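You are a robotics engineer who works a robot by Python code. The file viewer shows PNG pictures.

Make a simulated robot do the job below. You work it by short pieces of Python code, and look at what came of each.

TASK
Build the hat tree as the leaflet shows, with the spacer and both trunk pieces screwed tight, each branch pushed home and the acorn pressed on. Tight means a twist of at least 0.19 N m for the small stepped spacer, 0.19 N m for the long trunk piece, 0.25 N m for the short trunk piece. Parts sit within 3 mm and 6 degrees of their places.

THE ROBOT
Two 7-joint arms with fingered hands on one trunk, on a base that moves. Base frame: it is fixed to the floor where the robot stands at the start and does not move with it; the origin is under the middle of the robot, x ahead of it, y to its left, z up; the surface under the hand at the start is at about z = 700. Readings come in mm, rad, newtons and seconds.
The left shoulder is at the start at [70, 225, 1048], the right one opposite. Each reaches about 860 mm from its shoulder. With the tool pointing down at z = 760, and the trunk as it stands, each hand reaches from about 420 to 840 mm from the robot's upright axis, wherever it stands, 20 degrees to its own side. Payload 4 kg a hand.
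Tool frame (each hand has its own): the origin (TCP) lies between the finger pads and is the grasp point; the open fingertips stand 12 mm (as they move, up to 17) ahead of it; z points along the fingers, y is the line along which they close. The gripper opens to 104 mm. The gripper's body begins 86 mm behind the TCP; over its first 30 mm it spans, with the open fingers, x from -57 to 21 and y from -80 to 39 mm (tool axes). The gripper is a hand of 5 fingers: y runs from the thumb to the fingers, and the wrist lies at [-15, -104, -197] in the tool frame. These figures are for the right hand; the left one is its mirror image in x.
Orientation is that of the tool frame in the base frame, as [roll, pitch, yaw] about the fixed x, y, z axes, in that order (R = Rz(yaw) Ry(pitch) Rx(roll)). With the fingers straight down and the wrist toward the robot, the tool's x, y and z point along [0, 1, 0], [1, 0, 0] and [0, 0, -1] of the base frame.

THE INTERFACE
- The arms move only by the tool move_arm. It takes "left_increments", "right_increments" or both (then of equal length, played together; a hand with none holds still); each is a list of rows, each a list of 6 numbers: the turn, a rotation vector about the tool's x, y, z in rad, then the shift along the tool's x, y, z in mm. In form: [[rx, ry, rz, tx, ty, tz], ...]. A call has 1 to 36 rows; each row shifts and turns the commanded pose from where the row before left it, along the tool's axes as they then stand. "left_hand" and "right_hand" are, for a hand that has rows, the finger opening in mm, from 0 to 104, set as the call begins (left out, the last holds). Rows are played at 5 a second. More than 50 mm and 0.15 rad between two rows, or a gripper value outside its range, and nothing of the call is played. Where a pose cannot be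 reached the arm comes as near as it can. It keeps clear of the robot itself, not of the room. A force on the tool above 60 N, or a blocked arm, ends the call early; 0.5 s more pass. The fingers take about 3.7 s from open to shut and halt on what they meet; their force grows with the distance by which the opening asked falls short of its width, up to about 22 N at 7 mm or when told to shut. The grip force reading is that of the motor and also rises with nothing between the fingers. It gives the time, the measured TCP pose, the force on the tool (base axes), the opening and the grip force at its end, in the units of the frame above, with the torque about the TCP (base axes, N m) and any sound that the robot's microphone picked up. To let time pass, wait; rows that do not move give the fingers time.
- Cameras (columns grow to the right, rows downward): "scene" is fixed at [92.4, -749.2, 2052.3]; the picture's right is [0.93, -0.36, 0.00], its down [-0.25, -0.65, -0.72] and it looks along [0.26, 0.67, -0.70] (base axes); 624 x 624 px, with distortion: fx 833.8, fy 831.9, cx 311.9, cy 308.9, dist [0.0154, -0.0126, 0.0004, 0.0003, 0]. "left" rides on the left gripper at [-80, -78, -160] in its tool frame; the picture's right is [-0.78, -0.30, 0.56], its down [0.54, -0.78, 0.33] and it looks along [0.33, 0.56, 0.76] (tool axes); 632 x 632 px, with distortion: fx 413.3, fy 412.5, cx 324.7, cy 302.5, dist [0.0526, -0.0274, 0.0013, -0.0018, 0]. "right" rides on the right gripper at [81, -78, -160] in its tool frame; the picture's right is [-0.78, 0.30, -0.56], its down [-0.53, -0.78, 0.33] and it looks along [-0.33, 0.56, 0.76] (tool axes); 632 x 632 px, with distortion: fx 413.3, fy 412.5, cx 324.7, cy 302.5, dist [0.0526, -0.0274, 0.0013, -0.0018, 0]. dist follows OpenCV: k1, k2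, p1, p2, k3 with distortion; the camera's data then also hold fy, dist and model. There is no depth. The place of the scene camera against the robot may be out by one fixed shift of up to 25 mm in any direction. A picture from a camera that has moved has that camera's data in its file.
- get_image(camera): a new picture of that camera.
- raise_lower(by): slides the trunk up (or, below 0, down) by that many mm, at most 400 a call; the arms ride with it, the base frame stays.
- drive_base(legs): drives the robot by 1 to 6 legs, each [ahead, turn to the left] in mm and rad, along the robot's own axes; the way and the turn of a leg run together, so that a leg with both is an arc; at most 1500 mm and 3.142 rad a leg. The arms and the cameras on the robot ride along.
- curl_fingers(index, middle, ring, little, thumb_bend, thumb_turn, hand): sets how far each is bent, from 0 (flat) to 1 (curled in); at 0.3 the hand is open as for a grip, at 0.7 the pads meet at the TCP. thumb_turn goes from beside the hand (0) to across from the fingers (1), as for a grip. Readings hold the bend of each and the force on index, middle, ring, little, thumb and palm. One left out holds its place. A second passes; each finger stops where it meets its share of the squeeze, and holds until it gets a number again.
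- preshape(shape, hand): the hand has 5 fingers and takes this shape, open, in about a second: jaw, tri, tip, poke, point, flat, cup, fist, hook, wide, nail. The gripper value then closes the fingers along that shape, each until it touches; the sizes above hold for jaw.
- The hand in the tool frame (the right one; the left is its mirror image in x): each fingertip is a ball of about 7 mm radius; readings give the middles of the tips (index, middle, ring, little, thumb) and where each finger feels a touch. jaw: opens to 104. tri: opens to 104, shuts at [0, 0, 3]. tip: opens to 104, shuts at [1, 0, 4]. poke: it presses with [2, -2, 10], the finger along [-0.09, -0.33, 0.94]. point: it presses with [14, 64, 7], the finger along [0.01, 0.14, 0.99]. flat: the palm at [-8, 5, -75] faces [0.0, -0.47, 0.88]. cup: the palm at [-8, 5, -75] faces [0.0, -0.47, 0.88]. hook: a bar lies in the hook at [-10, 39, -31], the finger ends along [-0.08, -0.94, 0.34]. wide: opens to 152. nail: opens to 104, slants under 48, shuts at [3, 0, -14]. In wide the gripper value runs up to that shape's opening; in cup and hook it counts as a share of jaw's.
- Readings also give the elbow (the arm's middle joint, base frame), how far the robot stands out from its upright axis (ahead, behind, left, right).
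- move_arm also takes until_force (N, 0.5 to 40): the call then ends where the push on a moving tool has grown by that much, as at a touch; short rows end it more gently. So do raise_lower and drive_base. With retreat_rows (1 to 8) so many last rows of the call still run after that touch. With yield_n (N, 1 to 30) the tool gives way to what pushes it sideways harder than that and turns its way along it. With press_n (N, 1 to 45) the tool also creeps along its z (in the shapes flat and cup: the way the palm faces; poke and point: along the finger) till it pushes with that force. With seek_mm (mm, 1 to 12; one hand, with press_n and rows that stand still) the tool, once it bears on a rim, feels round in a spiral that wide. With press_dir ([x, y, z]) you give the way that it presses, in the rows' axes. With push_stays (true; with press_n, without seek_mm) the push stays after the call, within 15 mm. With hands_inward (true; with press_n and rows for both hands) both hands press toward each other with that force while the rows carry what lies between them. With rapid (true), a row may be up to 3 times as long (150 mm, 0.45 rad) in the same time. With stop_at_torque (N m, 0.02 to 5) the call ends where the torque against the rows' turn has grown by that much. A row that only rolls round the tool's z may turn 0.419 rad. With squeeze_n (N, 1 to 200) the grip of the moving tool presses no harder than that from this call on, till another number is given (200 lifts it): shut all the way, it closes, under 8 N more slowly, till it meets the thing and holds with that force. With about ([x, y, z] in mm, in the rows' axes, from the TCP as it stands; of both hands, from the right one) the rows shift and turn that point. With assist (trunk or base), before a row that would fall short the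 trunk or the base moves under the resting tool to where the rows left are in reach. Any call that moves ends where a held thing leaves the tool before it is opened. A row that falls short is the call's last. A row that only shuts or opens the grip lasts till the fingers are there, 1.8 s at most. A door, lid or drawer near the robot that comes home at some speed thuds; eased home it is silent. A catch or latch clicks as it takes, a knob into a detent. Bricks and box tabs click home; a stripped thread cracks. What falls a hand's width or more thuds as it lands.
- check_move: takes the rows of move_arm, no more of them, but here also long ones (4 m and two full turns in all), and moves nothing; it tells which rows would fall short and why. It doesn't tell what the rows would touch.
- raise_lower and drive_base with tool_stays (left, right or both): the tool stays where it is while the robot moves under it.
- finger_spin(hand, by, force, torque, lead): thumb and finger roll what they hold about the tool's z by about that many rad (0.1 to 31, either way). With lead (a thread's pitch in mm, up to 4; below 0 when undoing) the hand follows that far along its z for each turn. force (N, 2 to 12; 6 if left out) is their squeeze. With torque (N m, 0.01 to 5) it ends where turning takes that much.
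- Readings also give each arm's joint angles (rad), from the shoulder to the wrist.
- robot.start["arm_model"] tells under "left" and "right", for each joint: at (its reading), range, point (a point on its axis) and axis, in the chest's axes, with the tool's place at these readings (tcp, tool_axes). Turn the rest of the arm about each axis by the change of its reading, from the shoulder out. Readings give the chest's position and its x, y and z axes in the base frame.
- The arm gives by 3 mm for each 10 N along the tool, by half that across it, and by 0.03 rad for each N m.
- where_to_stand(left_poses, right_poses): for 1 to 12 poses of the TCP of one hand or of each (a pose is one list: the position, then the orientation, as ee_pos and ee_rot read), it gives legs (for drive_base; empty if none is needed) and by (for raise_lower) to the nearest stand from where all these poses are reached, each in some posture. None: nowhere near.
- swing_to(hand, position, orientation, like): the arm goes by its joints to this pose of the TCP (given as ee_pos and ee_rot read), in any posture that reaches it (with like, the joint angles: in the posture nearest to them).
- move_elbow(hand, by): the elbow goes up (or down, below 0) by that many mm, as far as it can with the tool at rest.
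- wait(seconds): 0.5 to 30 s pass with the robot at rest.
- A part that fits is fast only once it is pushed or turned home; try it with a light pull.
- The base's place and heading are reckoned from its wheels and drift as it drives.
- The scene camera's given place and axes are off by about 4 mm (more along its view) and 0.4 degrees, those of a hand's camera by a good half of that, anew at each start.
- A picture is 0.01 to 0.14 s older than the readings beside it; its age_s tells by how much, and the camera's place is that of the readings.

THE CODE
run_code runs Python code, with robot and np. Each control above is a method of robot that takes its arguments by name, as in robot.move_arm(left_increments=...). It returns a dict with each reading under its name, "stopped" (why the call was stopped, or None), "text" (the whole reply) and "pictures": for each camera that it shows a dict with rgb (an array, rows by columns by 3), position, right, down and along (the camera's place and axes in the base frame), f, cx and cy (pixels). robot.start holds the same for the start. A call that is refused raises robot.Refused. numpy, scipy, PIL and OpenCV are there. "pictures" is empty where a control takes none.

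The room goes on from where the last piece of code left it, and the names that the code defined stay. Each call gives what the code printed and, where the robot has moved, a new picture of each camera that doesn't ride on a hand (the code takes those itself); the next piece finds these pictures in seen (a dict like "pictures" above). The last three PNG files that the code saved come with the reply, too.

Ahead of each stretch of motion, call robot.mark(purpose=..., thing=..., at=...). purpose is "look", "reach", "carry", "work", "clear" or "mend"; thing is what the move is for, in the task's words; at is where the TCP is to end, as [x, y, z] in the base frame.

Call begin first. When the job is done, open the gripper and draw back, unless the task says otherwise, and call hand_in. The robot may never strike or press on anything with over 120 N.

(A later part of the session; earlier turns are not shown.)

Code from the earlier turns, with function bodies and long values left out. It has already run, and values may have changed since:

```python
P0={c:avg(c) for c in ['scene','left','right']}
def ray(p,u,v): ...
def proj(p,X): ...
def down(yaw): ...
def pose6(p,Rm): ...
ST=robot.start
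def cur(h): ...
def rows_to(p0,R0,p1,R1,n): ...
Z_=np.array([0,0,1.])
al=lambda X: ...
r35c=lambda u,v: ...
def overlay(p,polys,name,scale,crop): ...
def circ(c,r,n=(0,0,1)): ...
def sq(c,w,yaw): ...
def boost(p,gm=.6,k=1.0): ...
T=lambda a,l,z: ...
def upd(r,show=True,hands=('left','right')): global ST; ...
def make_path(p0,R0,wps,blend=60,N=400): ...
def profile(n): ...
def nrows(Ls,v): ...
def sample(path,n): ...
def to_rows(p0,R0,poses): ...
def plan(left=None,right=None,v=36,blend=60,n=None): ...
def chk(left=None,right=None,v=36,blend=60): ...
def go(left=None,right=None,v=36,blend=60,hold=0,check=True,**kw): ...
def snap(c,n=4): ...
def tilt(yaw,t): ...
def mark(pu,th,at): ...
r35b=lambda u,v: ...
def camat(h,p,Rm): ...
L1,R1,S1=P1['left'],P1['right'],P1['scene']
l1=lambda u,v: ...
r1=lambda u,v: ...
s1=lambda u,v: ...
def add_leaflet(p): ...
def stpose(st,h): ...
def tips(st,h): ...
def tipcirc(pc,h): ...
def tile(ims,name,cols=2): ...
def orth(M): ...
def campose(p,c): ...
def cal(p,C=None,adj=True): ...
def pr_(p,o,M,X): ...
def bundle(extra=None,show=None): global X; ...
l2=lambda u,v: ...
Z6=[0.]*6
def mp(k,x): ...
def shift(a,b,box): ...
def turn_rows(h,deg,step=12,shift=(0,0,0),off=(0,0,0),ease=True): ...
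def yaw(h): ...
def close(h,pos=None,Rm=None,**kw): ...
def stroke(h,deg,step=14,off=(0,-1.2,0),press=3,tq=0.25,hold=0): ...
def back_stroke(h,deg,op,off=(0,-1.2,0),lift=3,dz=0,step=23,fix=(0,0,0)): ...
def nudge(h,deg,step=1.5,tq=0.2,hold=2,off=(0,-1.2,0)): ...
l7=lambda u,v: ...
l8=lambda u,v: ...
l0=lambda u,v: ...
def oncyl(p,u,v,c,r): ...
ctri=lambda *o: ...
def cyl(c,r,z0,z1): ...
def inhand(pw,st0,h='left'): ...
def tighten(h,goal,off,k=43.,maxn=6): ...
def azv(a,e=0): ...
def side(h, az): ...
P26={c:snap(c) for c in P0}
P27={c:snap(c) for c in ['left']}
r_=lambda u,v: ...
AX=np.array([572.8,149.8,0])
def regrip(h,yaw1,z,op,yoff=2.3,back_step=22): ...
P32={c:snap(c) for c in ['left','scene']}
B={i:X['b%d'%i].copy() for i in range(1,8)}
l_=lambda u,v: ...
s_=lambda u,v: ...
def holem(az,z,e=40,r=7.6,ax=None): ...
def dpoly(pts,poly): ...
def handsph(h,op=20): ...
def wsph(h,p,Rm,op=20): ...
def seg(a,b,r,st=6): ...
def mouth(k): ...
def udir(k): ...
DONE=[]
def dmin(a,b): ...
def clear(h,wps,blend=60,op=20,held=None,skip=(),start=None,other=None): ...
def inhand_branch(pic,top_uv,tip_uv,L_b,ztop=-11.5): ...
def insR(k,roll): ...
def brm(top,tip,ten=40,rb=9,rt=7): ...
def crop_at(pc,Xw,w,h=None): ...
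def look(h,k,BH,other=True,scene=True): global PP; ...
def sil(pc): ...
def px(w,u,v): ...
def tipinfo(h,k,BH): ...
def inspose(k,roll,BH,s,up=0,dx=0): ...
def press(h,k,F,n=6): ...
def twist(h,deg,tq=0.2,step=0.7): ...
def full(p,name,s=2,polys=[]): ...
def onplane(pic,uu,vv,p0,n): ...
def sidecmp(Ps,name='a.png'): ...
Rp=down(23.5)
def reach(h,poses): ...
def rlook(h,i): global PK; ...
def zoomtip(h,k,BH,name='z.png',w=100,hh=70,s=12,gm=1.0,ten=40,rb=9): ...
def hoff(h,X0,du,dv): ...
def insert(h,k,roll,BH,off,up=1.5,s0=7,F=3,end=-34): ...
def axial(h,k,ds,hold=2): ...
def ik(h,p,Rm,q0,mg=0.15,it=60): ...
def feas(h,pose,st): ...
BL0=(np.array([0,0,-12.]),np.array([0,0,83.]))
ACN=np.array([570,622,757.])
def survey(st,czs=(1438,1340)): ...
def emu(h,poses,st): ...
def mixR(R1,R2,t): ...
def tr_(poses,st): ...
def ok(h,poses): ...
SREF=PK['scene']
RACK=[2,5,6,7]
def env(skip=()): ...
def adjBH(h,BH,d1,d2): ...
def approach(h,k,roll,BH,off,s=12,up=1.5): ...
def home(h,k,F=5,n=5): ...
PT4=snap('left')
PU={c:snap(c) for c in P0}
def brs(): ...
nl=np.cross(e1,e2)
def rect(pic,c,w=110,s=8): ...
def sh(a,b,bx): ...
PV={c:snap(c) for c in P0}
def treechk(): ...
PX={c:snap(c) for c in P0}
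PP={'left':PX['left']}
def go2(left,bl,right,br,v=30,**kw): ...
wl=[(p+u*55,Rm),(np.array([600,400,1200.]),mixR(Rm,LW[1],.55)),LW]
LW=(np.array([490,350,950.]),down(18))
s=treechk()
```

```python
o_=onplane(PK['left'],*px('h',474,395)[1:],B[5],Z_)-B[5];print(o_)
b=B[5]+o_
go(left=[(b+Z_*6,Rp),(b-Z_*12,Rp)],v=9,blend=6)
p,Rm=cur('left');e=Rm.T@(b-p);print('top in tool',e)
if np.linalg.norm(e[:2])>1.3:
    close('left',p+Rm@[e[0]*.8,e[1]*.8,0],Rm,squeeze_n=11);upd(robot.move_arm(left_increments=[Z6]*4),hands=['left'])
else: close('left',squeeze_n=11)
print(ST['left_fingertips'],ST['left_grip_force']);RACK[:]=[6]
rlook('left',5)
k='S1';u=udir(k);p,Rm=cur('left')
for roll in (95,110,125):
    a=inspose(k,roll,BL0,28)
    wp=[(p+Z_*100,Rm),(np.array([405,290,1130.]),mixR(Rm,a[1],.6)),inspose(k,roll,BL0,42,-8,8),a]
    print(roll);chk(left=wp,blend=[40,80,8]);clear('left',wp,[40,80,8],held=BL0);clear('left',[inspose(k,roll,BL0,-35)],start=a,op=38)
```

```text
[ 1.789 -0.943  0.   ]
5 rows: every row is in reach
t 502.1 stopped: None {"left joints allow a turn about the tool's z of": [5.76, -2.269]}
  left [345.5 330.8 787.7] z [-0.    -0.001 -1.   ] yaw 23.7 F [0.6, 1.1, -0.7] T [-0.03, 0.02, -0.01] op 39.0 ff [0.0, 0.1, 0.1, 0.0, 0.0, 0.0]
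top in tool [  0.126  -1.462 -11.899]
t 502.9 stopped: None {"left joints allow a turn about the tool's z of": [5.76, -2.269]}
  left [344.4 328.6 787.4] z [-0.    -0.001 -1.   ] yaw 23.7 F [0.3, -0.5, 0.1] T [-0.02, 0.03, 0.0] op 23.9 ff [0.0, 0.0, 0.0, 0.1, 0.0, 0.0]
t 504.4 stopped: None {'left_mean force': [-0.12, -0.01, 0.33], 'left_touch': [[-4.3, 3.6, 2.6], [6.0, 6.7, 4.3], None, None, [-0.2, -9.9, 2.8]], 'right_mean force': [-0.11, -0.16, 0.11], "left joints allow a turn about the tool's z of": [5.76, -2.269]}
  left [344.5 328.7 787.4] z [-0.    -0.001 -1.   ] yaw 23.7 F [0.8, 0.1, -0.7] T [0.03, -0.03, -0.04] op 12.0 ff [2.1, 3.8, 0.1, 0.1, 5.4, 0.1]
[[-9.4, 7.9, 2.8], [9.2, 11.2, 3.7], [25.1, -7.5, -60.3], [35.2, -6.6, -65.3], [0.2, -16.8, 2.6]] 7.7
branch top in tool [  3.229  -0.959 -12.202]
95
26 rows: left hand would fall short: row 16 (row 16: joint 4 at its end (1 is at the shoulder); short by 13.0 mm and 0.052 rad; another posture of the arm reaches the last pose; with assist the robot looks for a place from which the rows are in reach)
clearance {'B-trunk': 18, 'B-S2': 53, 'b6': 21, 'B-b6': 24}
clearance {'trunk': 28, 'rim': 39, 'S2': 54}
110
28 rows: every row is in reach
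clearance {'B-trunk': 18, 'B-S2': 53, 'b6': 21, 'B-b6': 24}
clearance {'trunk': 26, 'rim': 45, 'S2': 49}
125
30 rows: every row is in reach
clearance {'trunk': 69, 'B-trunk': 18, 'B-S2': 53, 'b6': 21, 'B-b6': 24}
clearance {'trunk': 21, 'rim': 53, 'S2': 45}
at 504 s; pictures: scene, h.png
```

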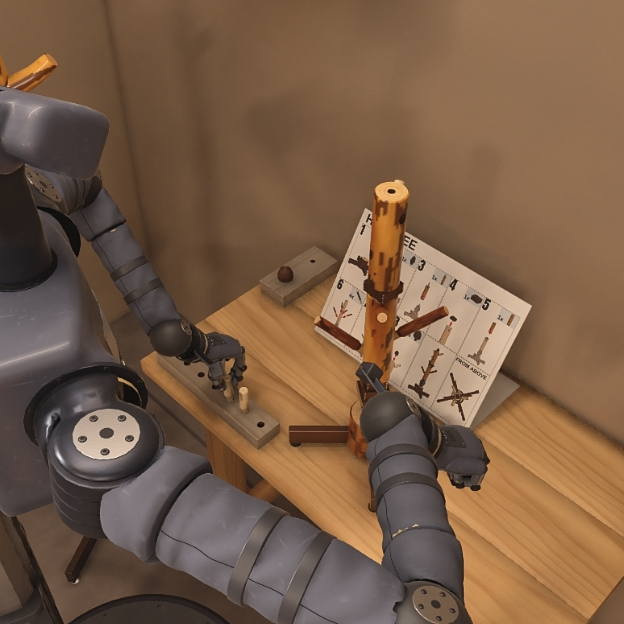

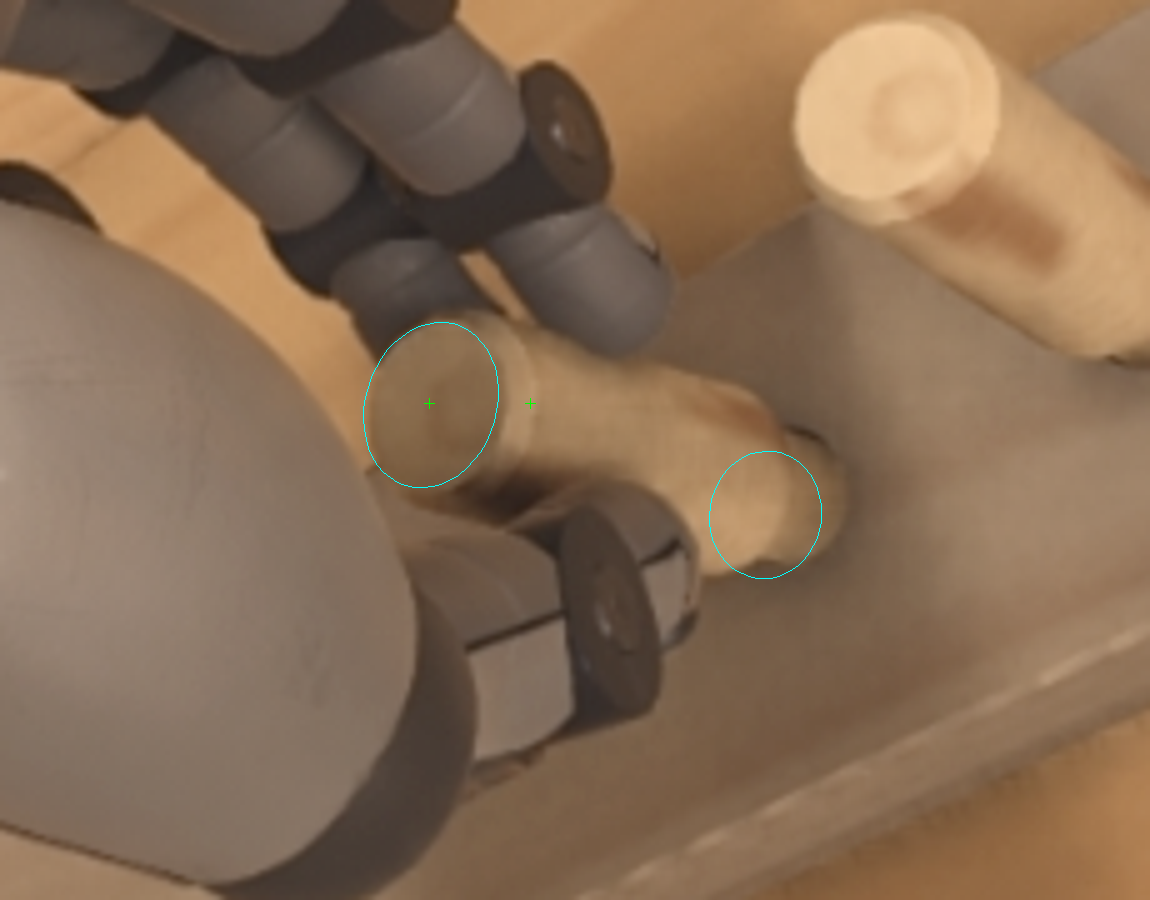

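```python
roll=112;BH=(np.array([2.8,-1,-12.2]),np.array([-.5,0,82.7]))
a=inspose(k,roll,BH,28)
wp=[(p+Z_*100,Rm),(np.array([415,290,1130.]),mixR(Rm,a[1],.6)),inspose(k,roll,BH,42,-8,8),a]
clear('left',wp,[40,80,8],held=BH)
mark('carry','light branch',inspose(k,roll,BH,-30)[0])
go(left=wp,blend=[40,80,8],v=30)
print(ST['left_joint angles'],ST['left_elbow'])
look('left',k,BH,False,True);zoomtip('left',k,BH)
```

```text
clearance {'B-trunk': 18, 'B-S2': 53, 'b6': 21, 'B-b6': 23}
33 rows: every row is in reach
t 511.4 stopped: None {'left_touch': [[-4.7, 5.5, 3.7], [5.8, 7.6, 4.5], None, None, [0.6, -10.6, 3.3]], "left joints allow a turn about the tool's z of": [3.142, -0.698]}
  left [ 459.7  162.  1264.4] z [ 0.776 -0.108 -0.621] yaw -112.0 F [-0.7, 0.2, 0.1] T [-0.03, -0.01, 0.02] op 10.1 ff [3.0, 5.3, 0.0, 0.0, 6.8, 0.1]
[1.635, 1.164, -1.414, 2.283, 1.658, -0.888, -1.281] [189.6, 528.5, 1380.5]
tip s=29.1 lateral [-3.153 -1.614] dir [-0.     0.001]
at 511 s; pictures: scene, h.png, o.png, z.png
```

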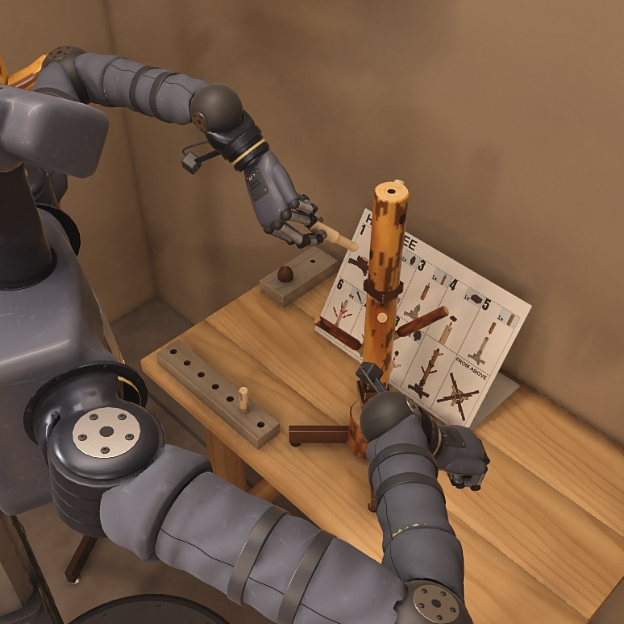

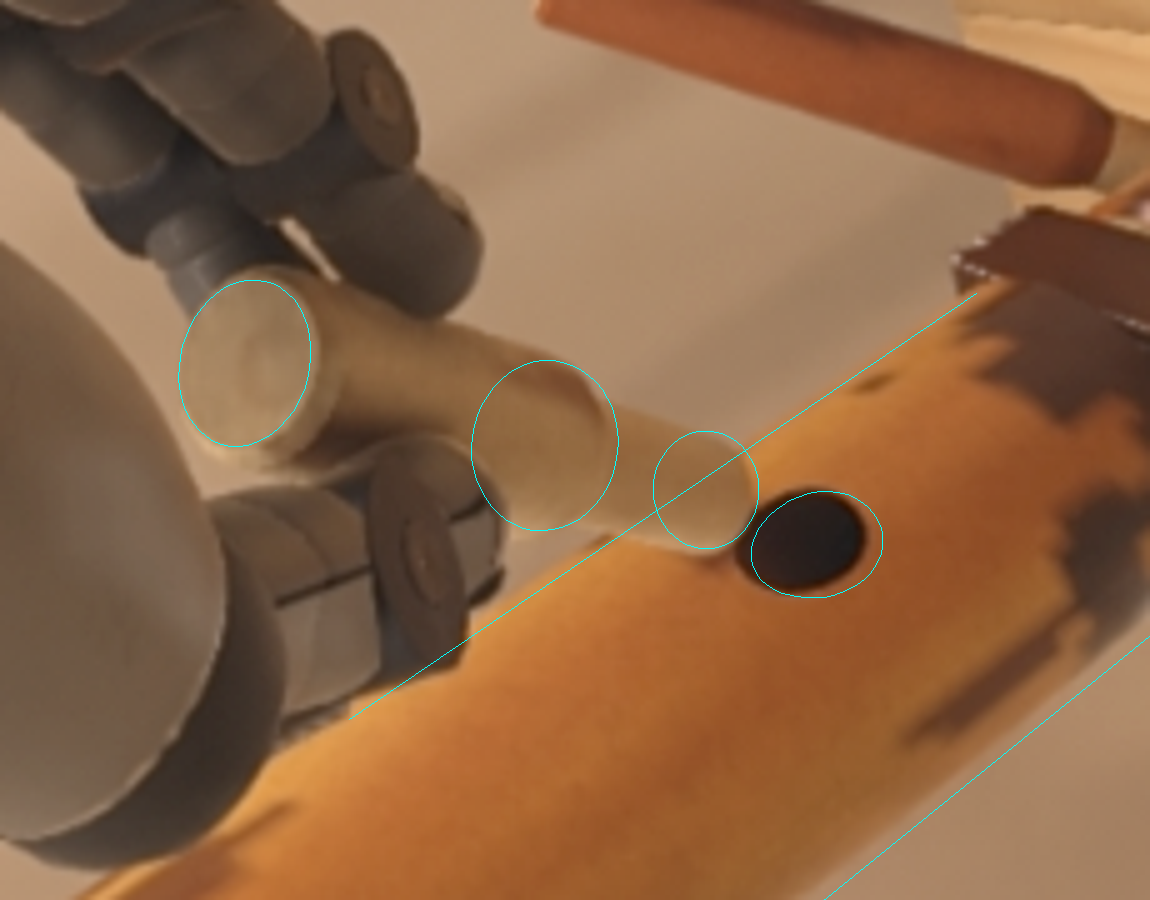

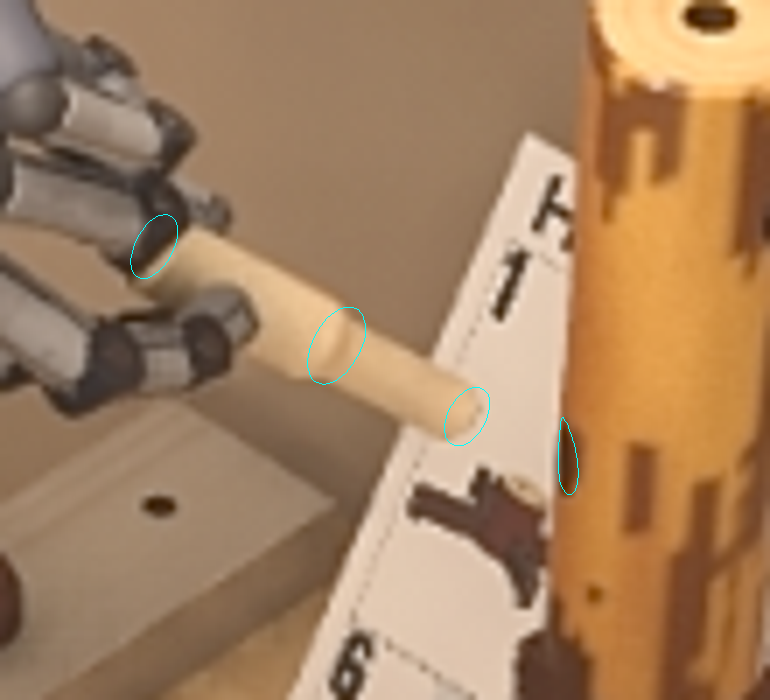

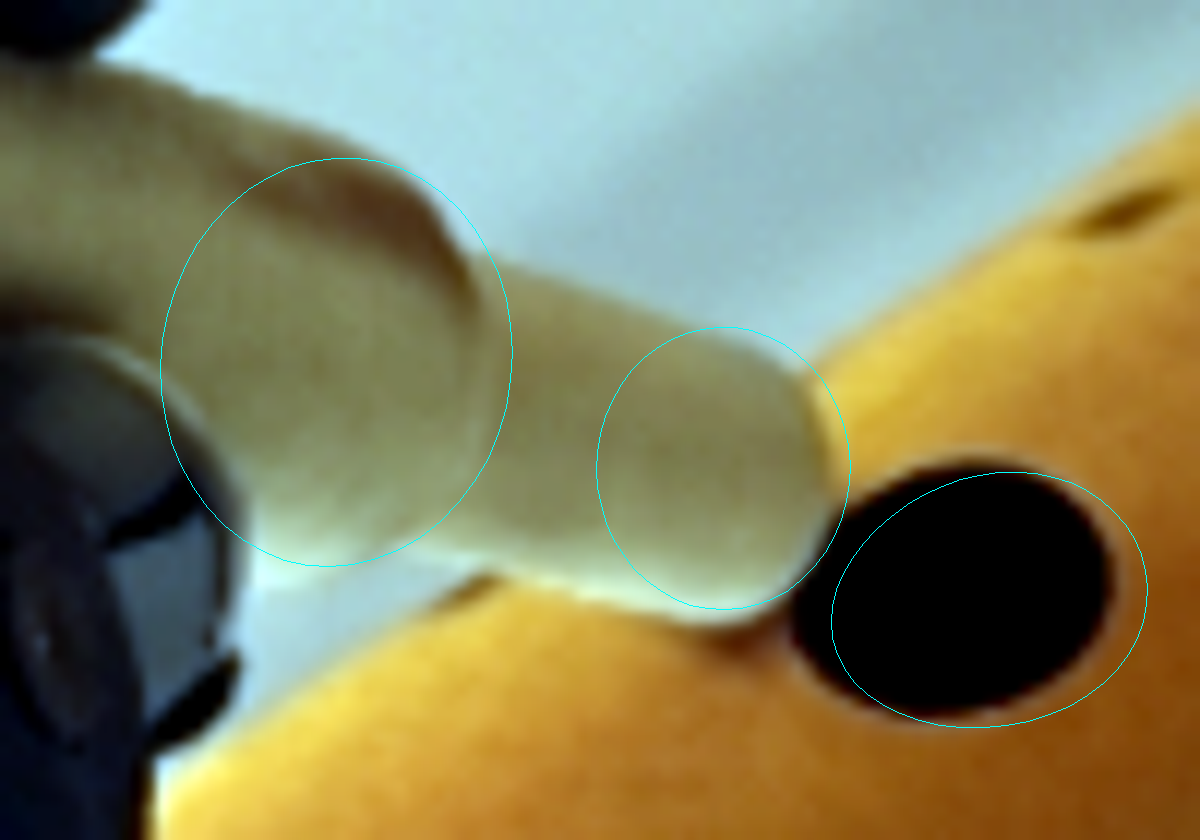

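```python
BH=adjBH('left',BH,(.5,-.3),(-1.2,1.1));print(BH)
off=hoff('left',mouth(k),-3.2,-1.0);print(off,insR(k,0).T@off)
approach('left',k,roll,BH,off,12,1.0)
look('left',k,BH,False,True);zoomtip('left',k,BH)
```

```text
(array([  2.514,  -1.005, -12.2  ]), array([ 0.509, -0.231, 82.738]))
[-0.323 -1.724  1.177] [-1.751  0.837 -0.832]
5 rows: every row is in reach
t 512.8 stopped: None {'left_touch': [[-6.1, 3.4, 4.5], [7.0, 7.0, 4.3], None, None, [0.3, -9.8, 1.2]], "left joints allow a turn about the tool's z of": [3.316, -1.222]}
  left [ 475.3  162.5 1257.2] z [ 0.771 -0.107 -0.628] yaw -112.2 F [0.5, 1.4, 0.1] T [0.03, 0.0, 0.01] op 11.8 ff [1.6, 5.0, 0.0, 0.0, 6.4, 0.0]
tip s=12.7 lateral [-0.657  3.181] dir [-0.002  0.005]
at 513 s; pictures: scene, h.png, o.png, z.png
```

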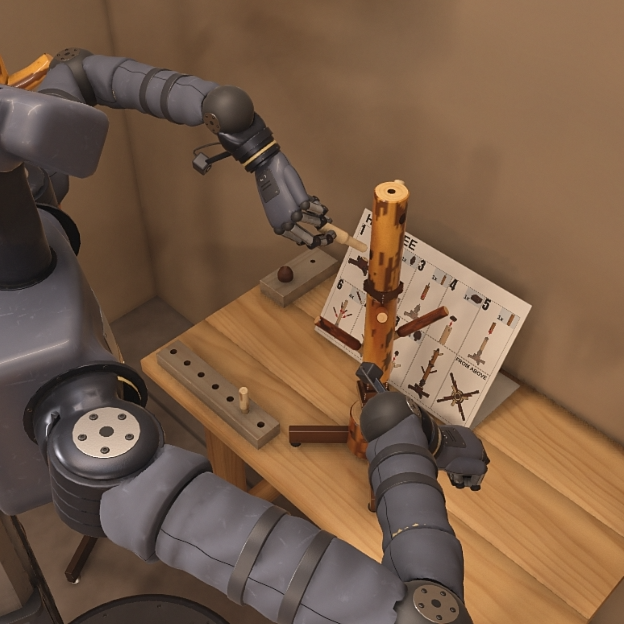

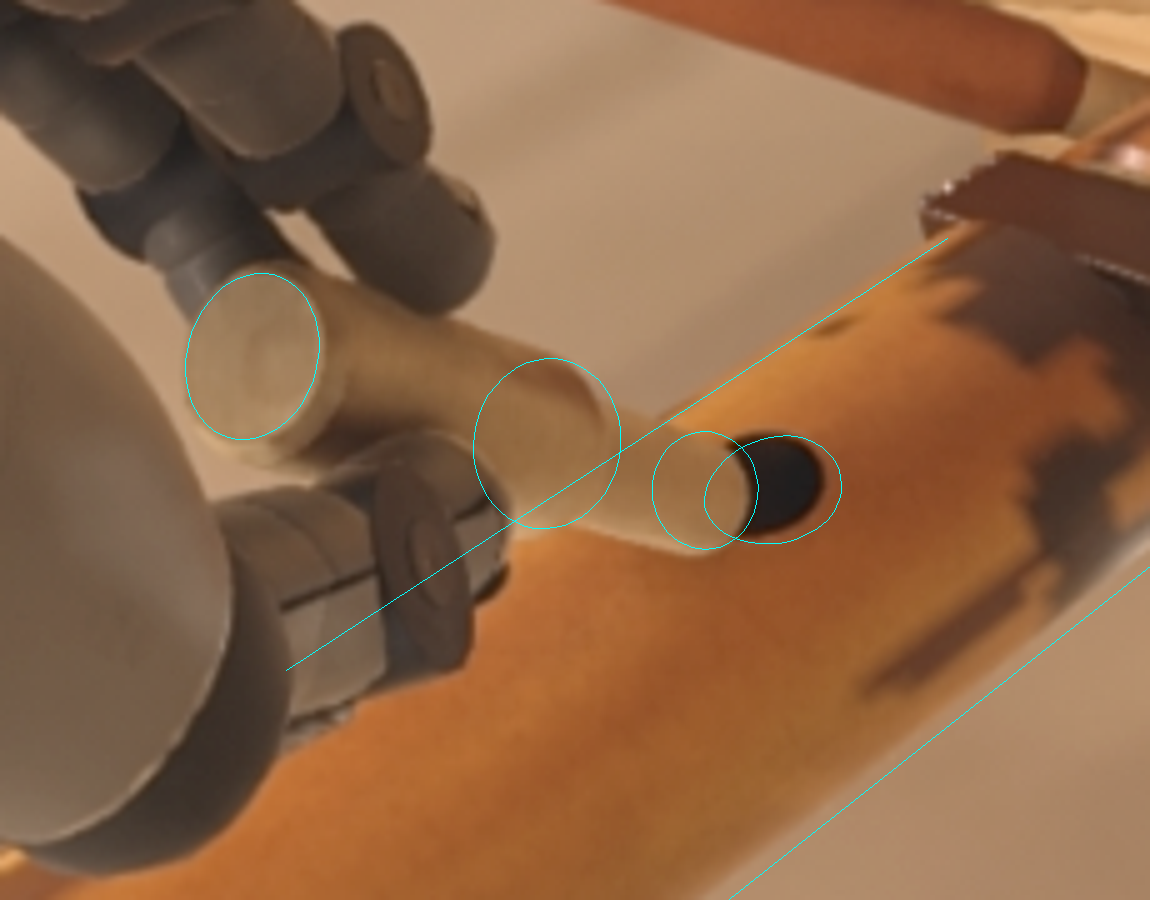

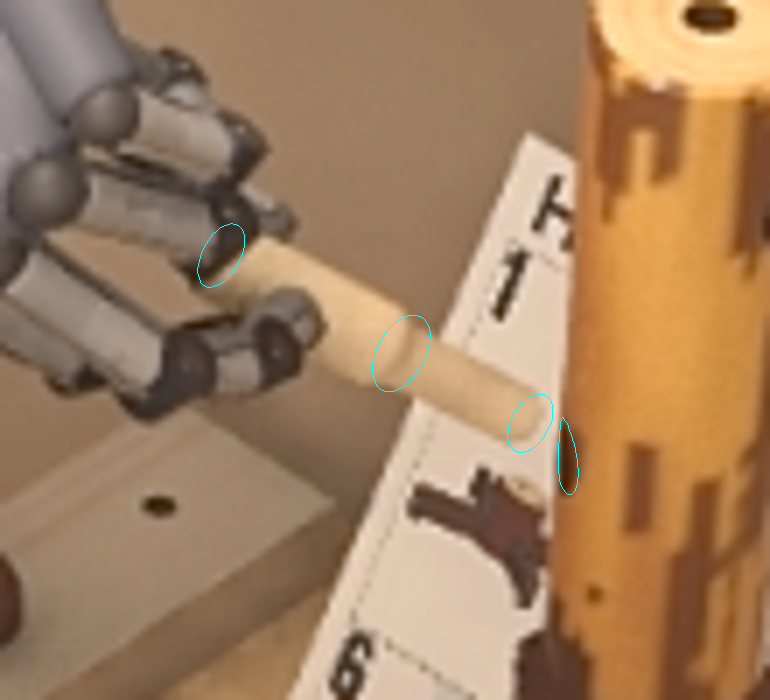

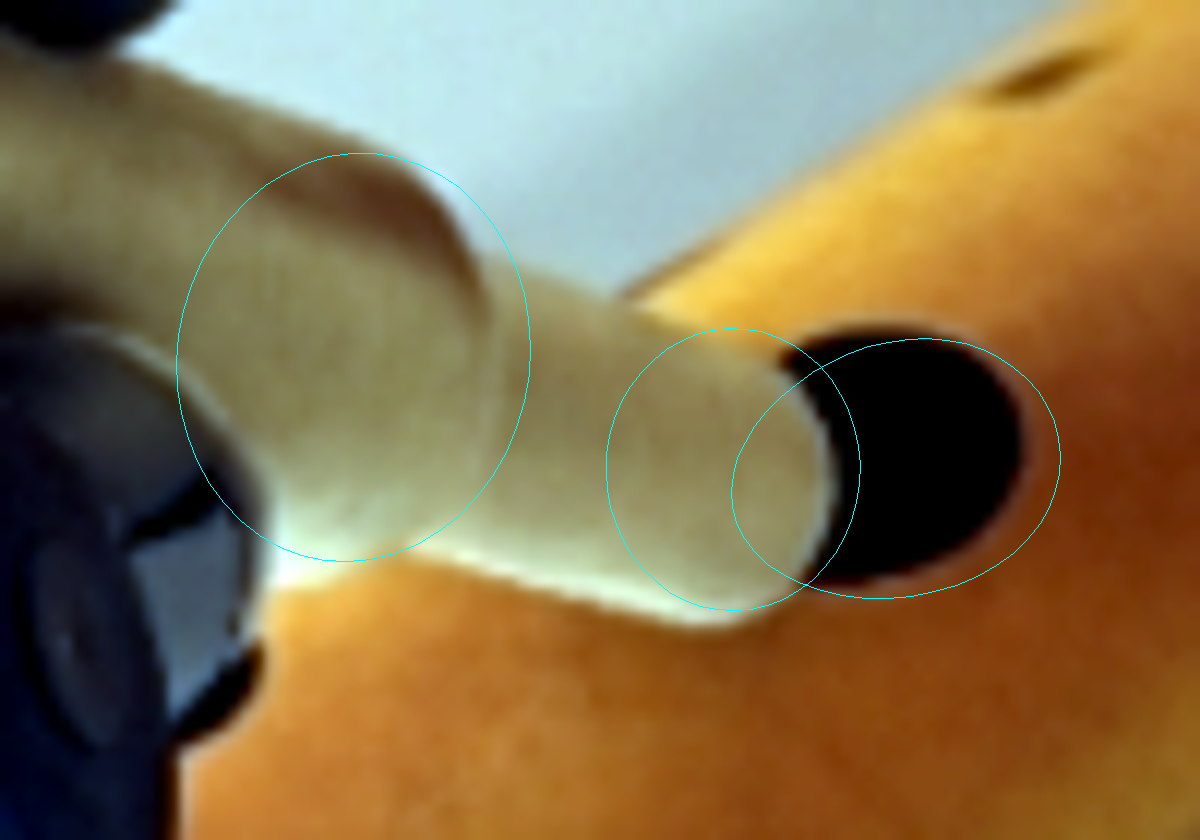

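```python
ODO=np.array([1.8,-1.2,0])
def hoff2(h,X0,du,dv):
    pc=cal(PP[h]);uv=proj(pc,X0);o,d=ray(pc,uv[0]+du,uv[1]+dv);return o+d*((X0+ODO-o)@d)-X0
BH=adjBH('left',BH,(0,0),(-1.9,1.1));print(BH)
off=hoff2('left',mouth(k),-3.1,-1.25);print(off,insR(k,0).T@off)
a=inspose(k,roll,BH,8.5,1.0)
go(left=[(a[0]+off,a[1])],v=4)
look('left',k,BH,False,True);zoomtip('left',k,BH)
```

```text
(array([  2.514,  -1.005, -12.2  ]), array([ 1.928, -0.264, 82.758]))
[ 0.984 -2.616  0.154] [-2.461  0.978  0.908]
2 rows: every row is in reach
t 513.7 stopped: None {'left_touch': [[-4.1, 4.3, 4.1], [7.0, 7.2, 3.8], None, None, [0.7, -9.8, 2.1]], "left joints allow a turn about the tool's z of": [3.491, -1.222]}
  left [ 478.3  161.  1253.1] z [ 0.759 -0.091 -0.645] yaw -111.7 F [0.0, 0.3, 0.5] T [0.0, -0.03, 0.01] op 11.8 ff [1.5, 5.0, 0.0, 0.0, 6.5, 0.0]
tip s=7.6 lateral [-1.058  1.683] dir [ 0.007 -0.002]
at 514 s; pictures: scene, h.png, o.png, z.png
```

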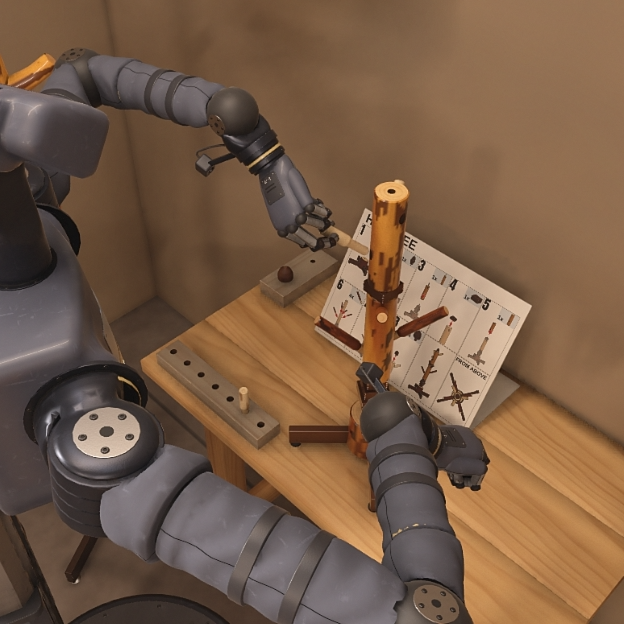

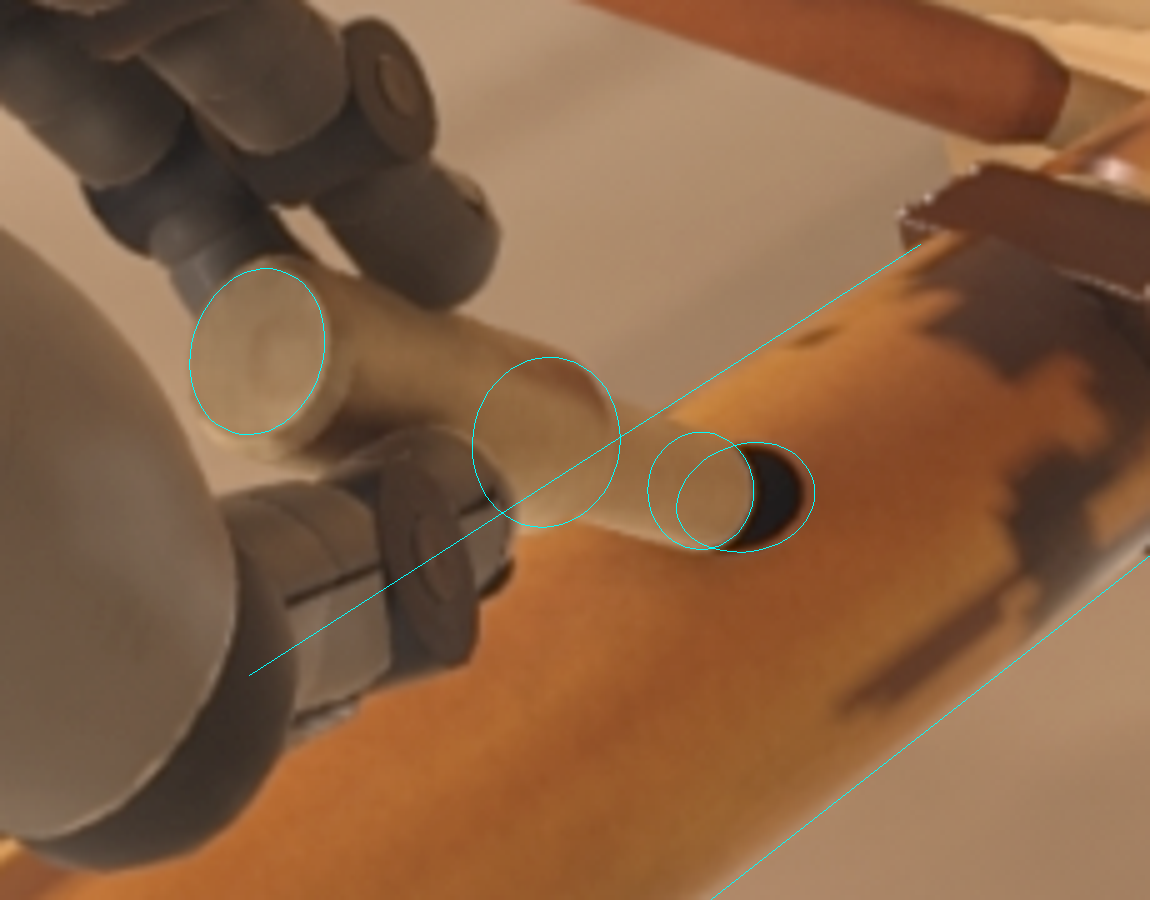

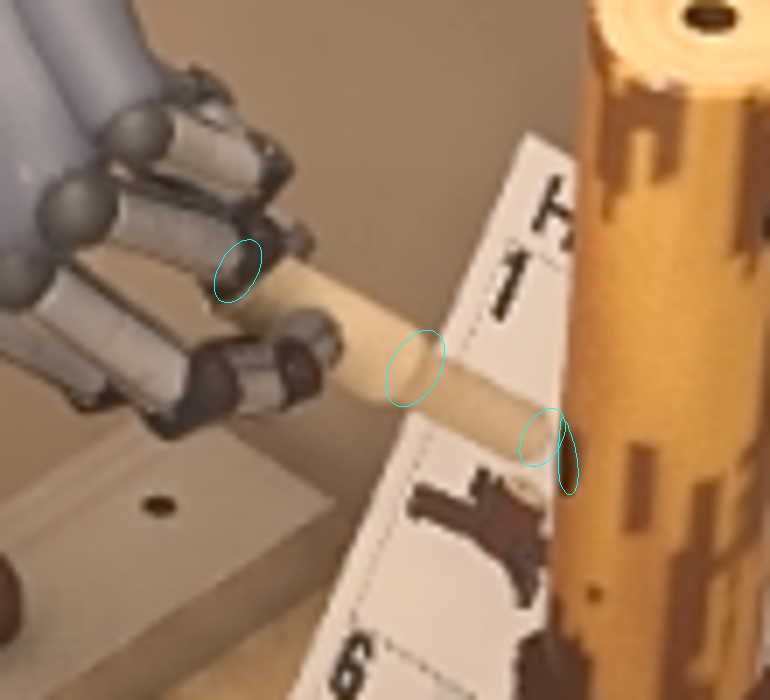

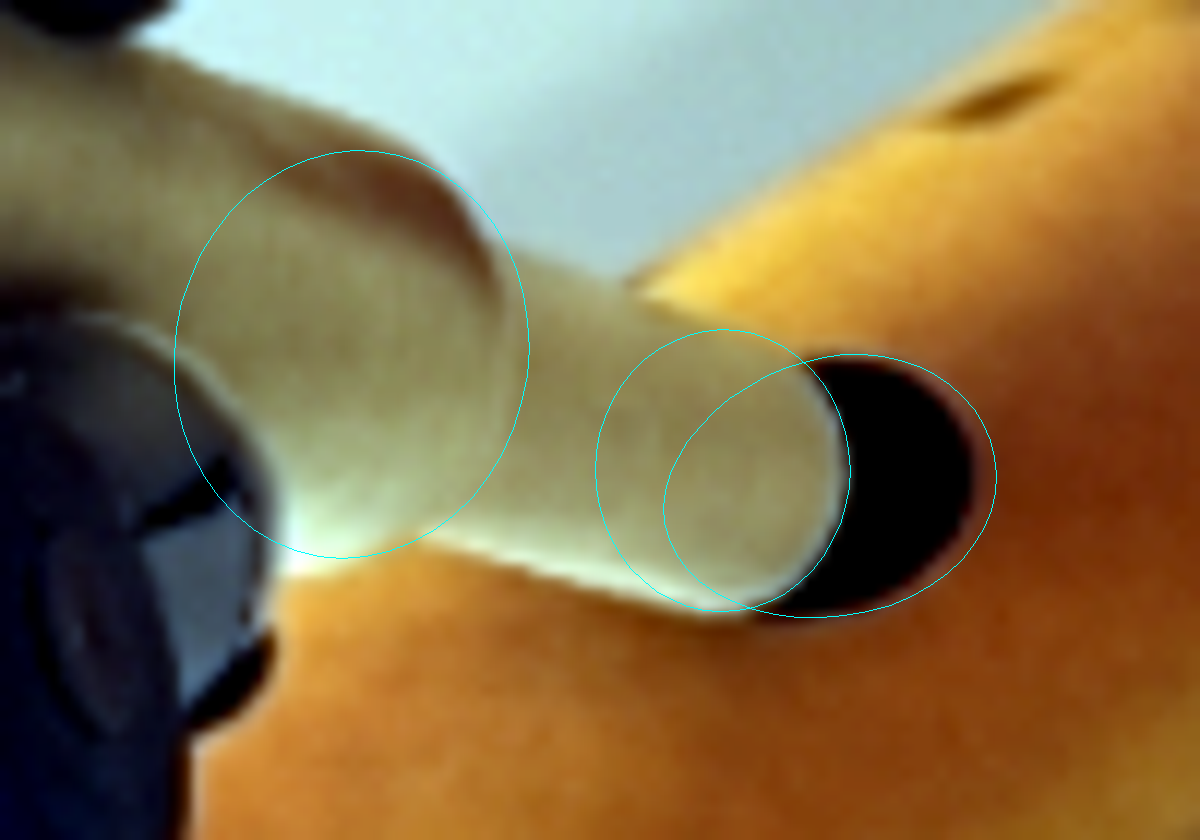

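```python
off=hoff2('left',mouth(k),-1.9,.1);print(off,insR(k,0).T@off)
mark('work','light branch',inspose(k,roll,BH,-30)[0])
insert('left',k,roll,BH,off,up=.7,s0=6,F=3,end=-33.5)
look('left',k,BH,False,True);s=treechk()
```

```text
[ 1.537 -1.643  0.021] [-1.423  1.148  1.311]
16 rows: every row is in reach
t 517.5 stopped: stopped in row 16 (left hand): the force on the tool changed by as much as was asked; the commanded pose now lies on the row's line, as far along as the tool got {'left_touch': [[-4.9, 4.2, 4.5], [6.7, 5.7, 4.1], None, None, [1.3, -11.5, 3.4]], "left joints allow a turn about the tool's z of": [3.491, -3.491], 'stopped in row 16 (left hand)': "the force on the tool changed by as much as was asked; the commanded pose now lies on the row's line, as far along as the tool got"}
  left [ 508.7  156.6 1227.3] z [ 0.758 -0.097 -0.646] yaw -112.2 F [0.1, -0.7, 1.0] T [0.0, 0.02, 0.0] op 10.4 ff [3.2, 5.3, 0.0, 0.1, 6.7, 0.0]
tip s=-32.5 lateral [-1.91   1.913] F(x,y,axial) [-0.68   0.886  0.503]
tip s=-32.5 lateral [-1.91   1.913] dir [ 0.    -0.004]
top [0.19 0.03] short [0.23 0.07] H4end [-0.02 -0.09] H1 [ 0.08 -0.04] foot hidden [ 0.09 -0.05]
at 517 s; pictures: scene, h.png, o.png
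```

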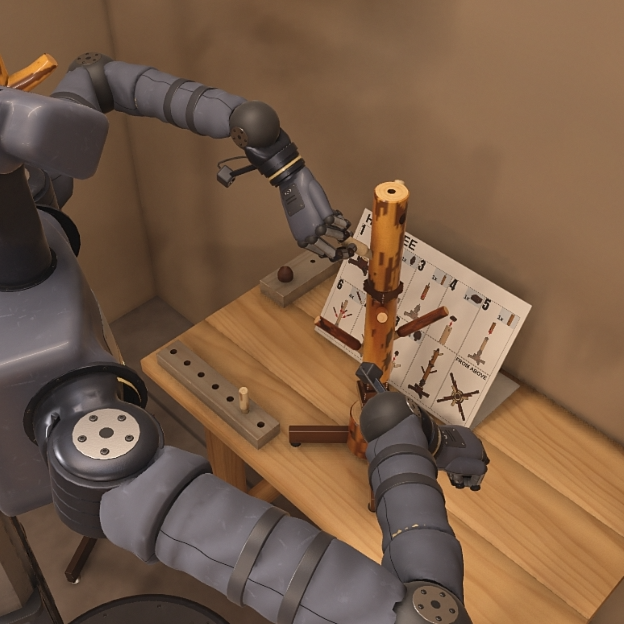

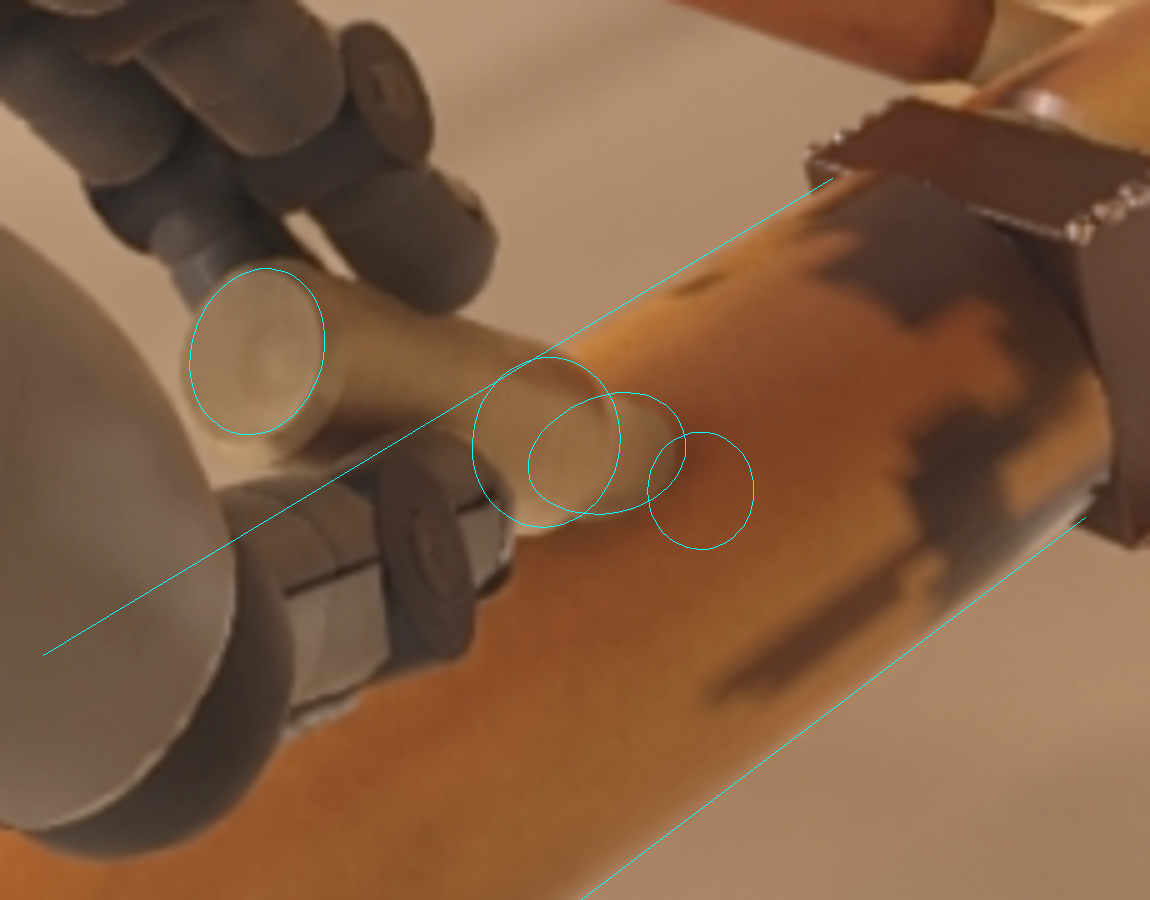

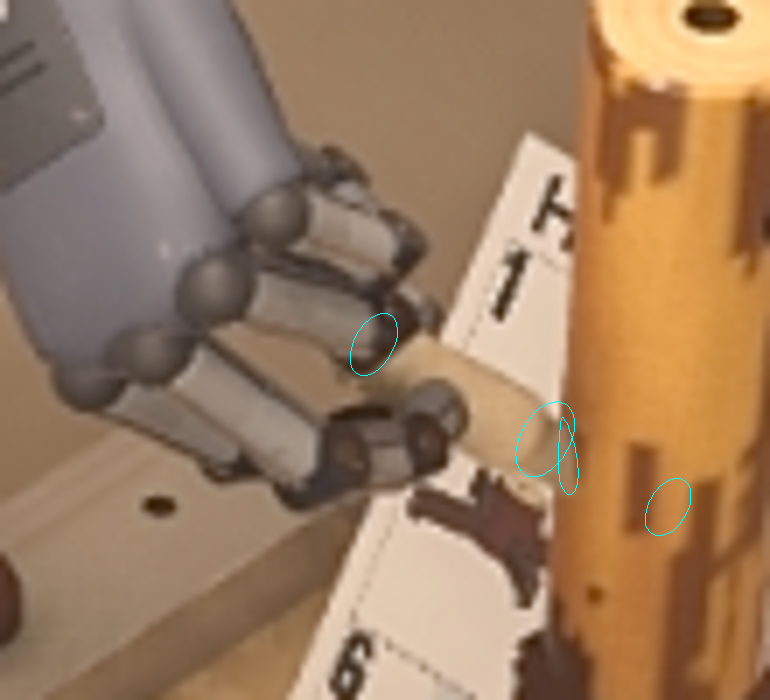

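```python
home('left',k,4.3,6)
mark('clear','light branch',cur('left')[0]+u*45)
upd(robot.move_arm(left_increments=[Z6],left_hand=38),hands=['left']);DONE.append('S1');s=treechk()
def crp(P,X_,w,sc,polys=[]):
    pc=boost(cal(P),.7,1.2);cr=crop_at(pc,X_,w);print(P['cam'],cr,sc);return overlay(pc,polys,None,sc,cr)
AP=[(SREF,40),(PX['right'],60),(P32['left'],50),(L1,100),(P26['left'],100),(P27['left'],100)]
tile([crp(P,ACN,w,500/w,[ACN,np.array([ACN-Z_*22,ACN+Z_*22])]) for P,w in AP],'a.png',3)
c8=onplane(PT4,0,0,T(725,0,702),nl)
c8=onplane(PU['left'],748/2,198/2,T(725,0,702),nl);c9=onplane(PU['left'],805/2,320/2,T(725,0,702),nl);c10=onplane(PU['left'],815/2,128/2,T(725,0,702),nl)
tile([rect(PV['left'],c8,44,13),rect(PV['left'],c9,72,8),rect(PV['left'],c10,44,13)],'b.png',3)
```

```text
t 519.1 stopped: None {'left_mean force': [-2.13, 0.19, 2.2], 'left_touch': [[-5.4, 4.5, 3.6], [6.6, 5.8, 2.5], None, None, [1.0, -9.7, 2.7]], 'right_mean force': [-0.03, 0.0, -0.22], "left joints allow a turn about the tool's z of": [3.491, -3.491]}
  left [ 507.2  156.6 1226. ] z [ 0.759 -0.095 -0.644] yaw -112.1 F [-3.0, -0.2, 2.4] T [0.01, -0.02, 0.03] op 11.1 ff [3.2, 7.0, 0.0, 0.0, 9.9, 0.0]
  right [ 514.4 -182.7 1057.9] z [ 0.006  0.005 -1.   ] yaw -0.3 F [0.1, -1.2, -0.1] T [0.01, 0.01, 0.04] op 39.2 ff [0.0, 0.0, 0.1, 0.0, 0.0, 0.0]
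tip s=-32.3 lateral [-1.897  0.154] F(x,y,axial) [-0.097  0.286  3.053]
axial now 3.798947147670134
t 521.0 stopped: None {'left_mean force': [-0.37, 0.25, 0.71], 'right_mean force': [-0.09, -0.03, -0.03], "left joints allow a turn about the tool's z of": [3.491, -3.491]}
  left [ 509.1  156.1 1225.3] z [ 0.758 -0.097 -0.645] yaw -112.2 F [0.8, -0.6, -0.5] T [0.0, -0.02, 0.0] op 37.2 ff [0.1, 0.0, 0.1, 0.0, 0.0, 0.1]
top [0.13 0.  ] short hidden H4end [-0.08 -0.03] H1 [ 0.04 -0.04] foot hidden [ 0.07 -0.03]
scene (265, 253, 305, 293) 12.5
right (93, 136, 153, 196) 8.333333333333334
left (454, 169, 504, 219) 10.0
left (464, 478, 564, 578) 5.0
left (317, 530, 417, 630) 5.0
left (292, 532, 392, 632) 5.0
at 521 s; pictures: scene, a.png, b.png
```

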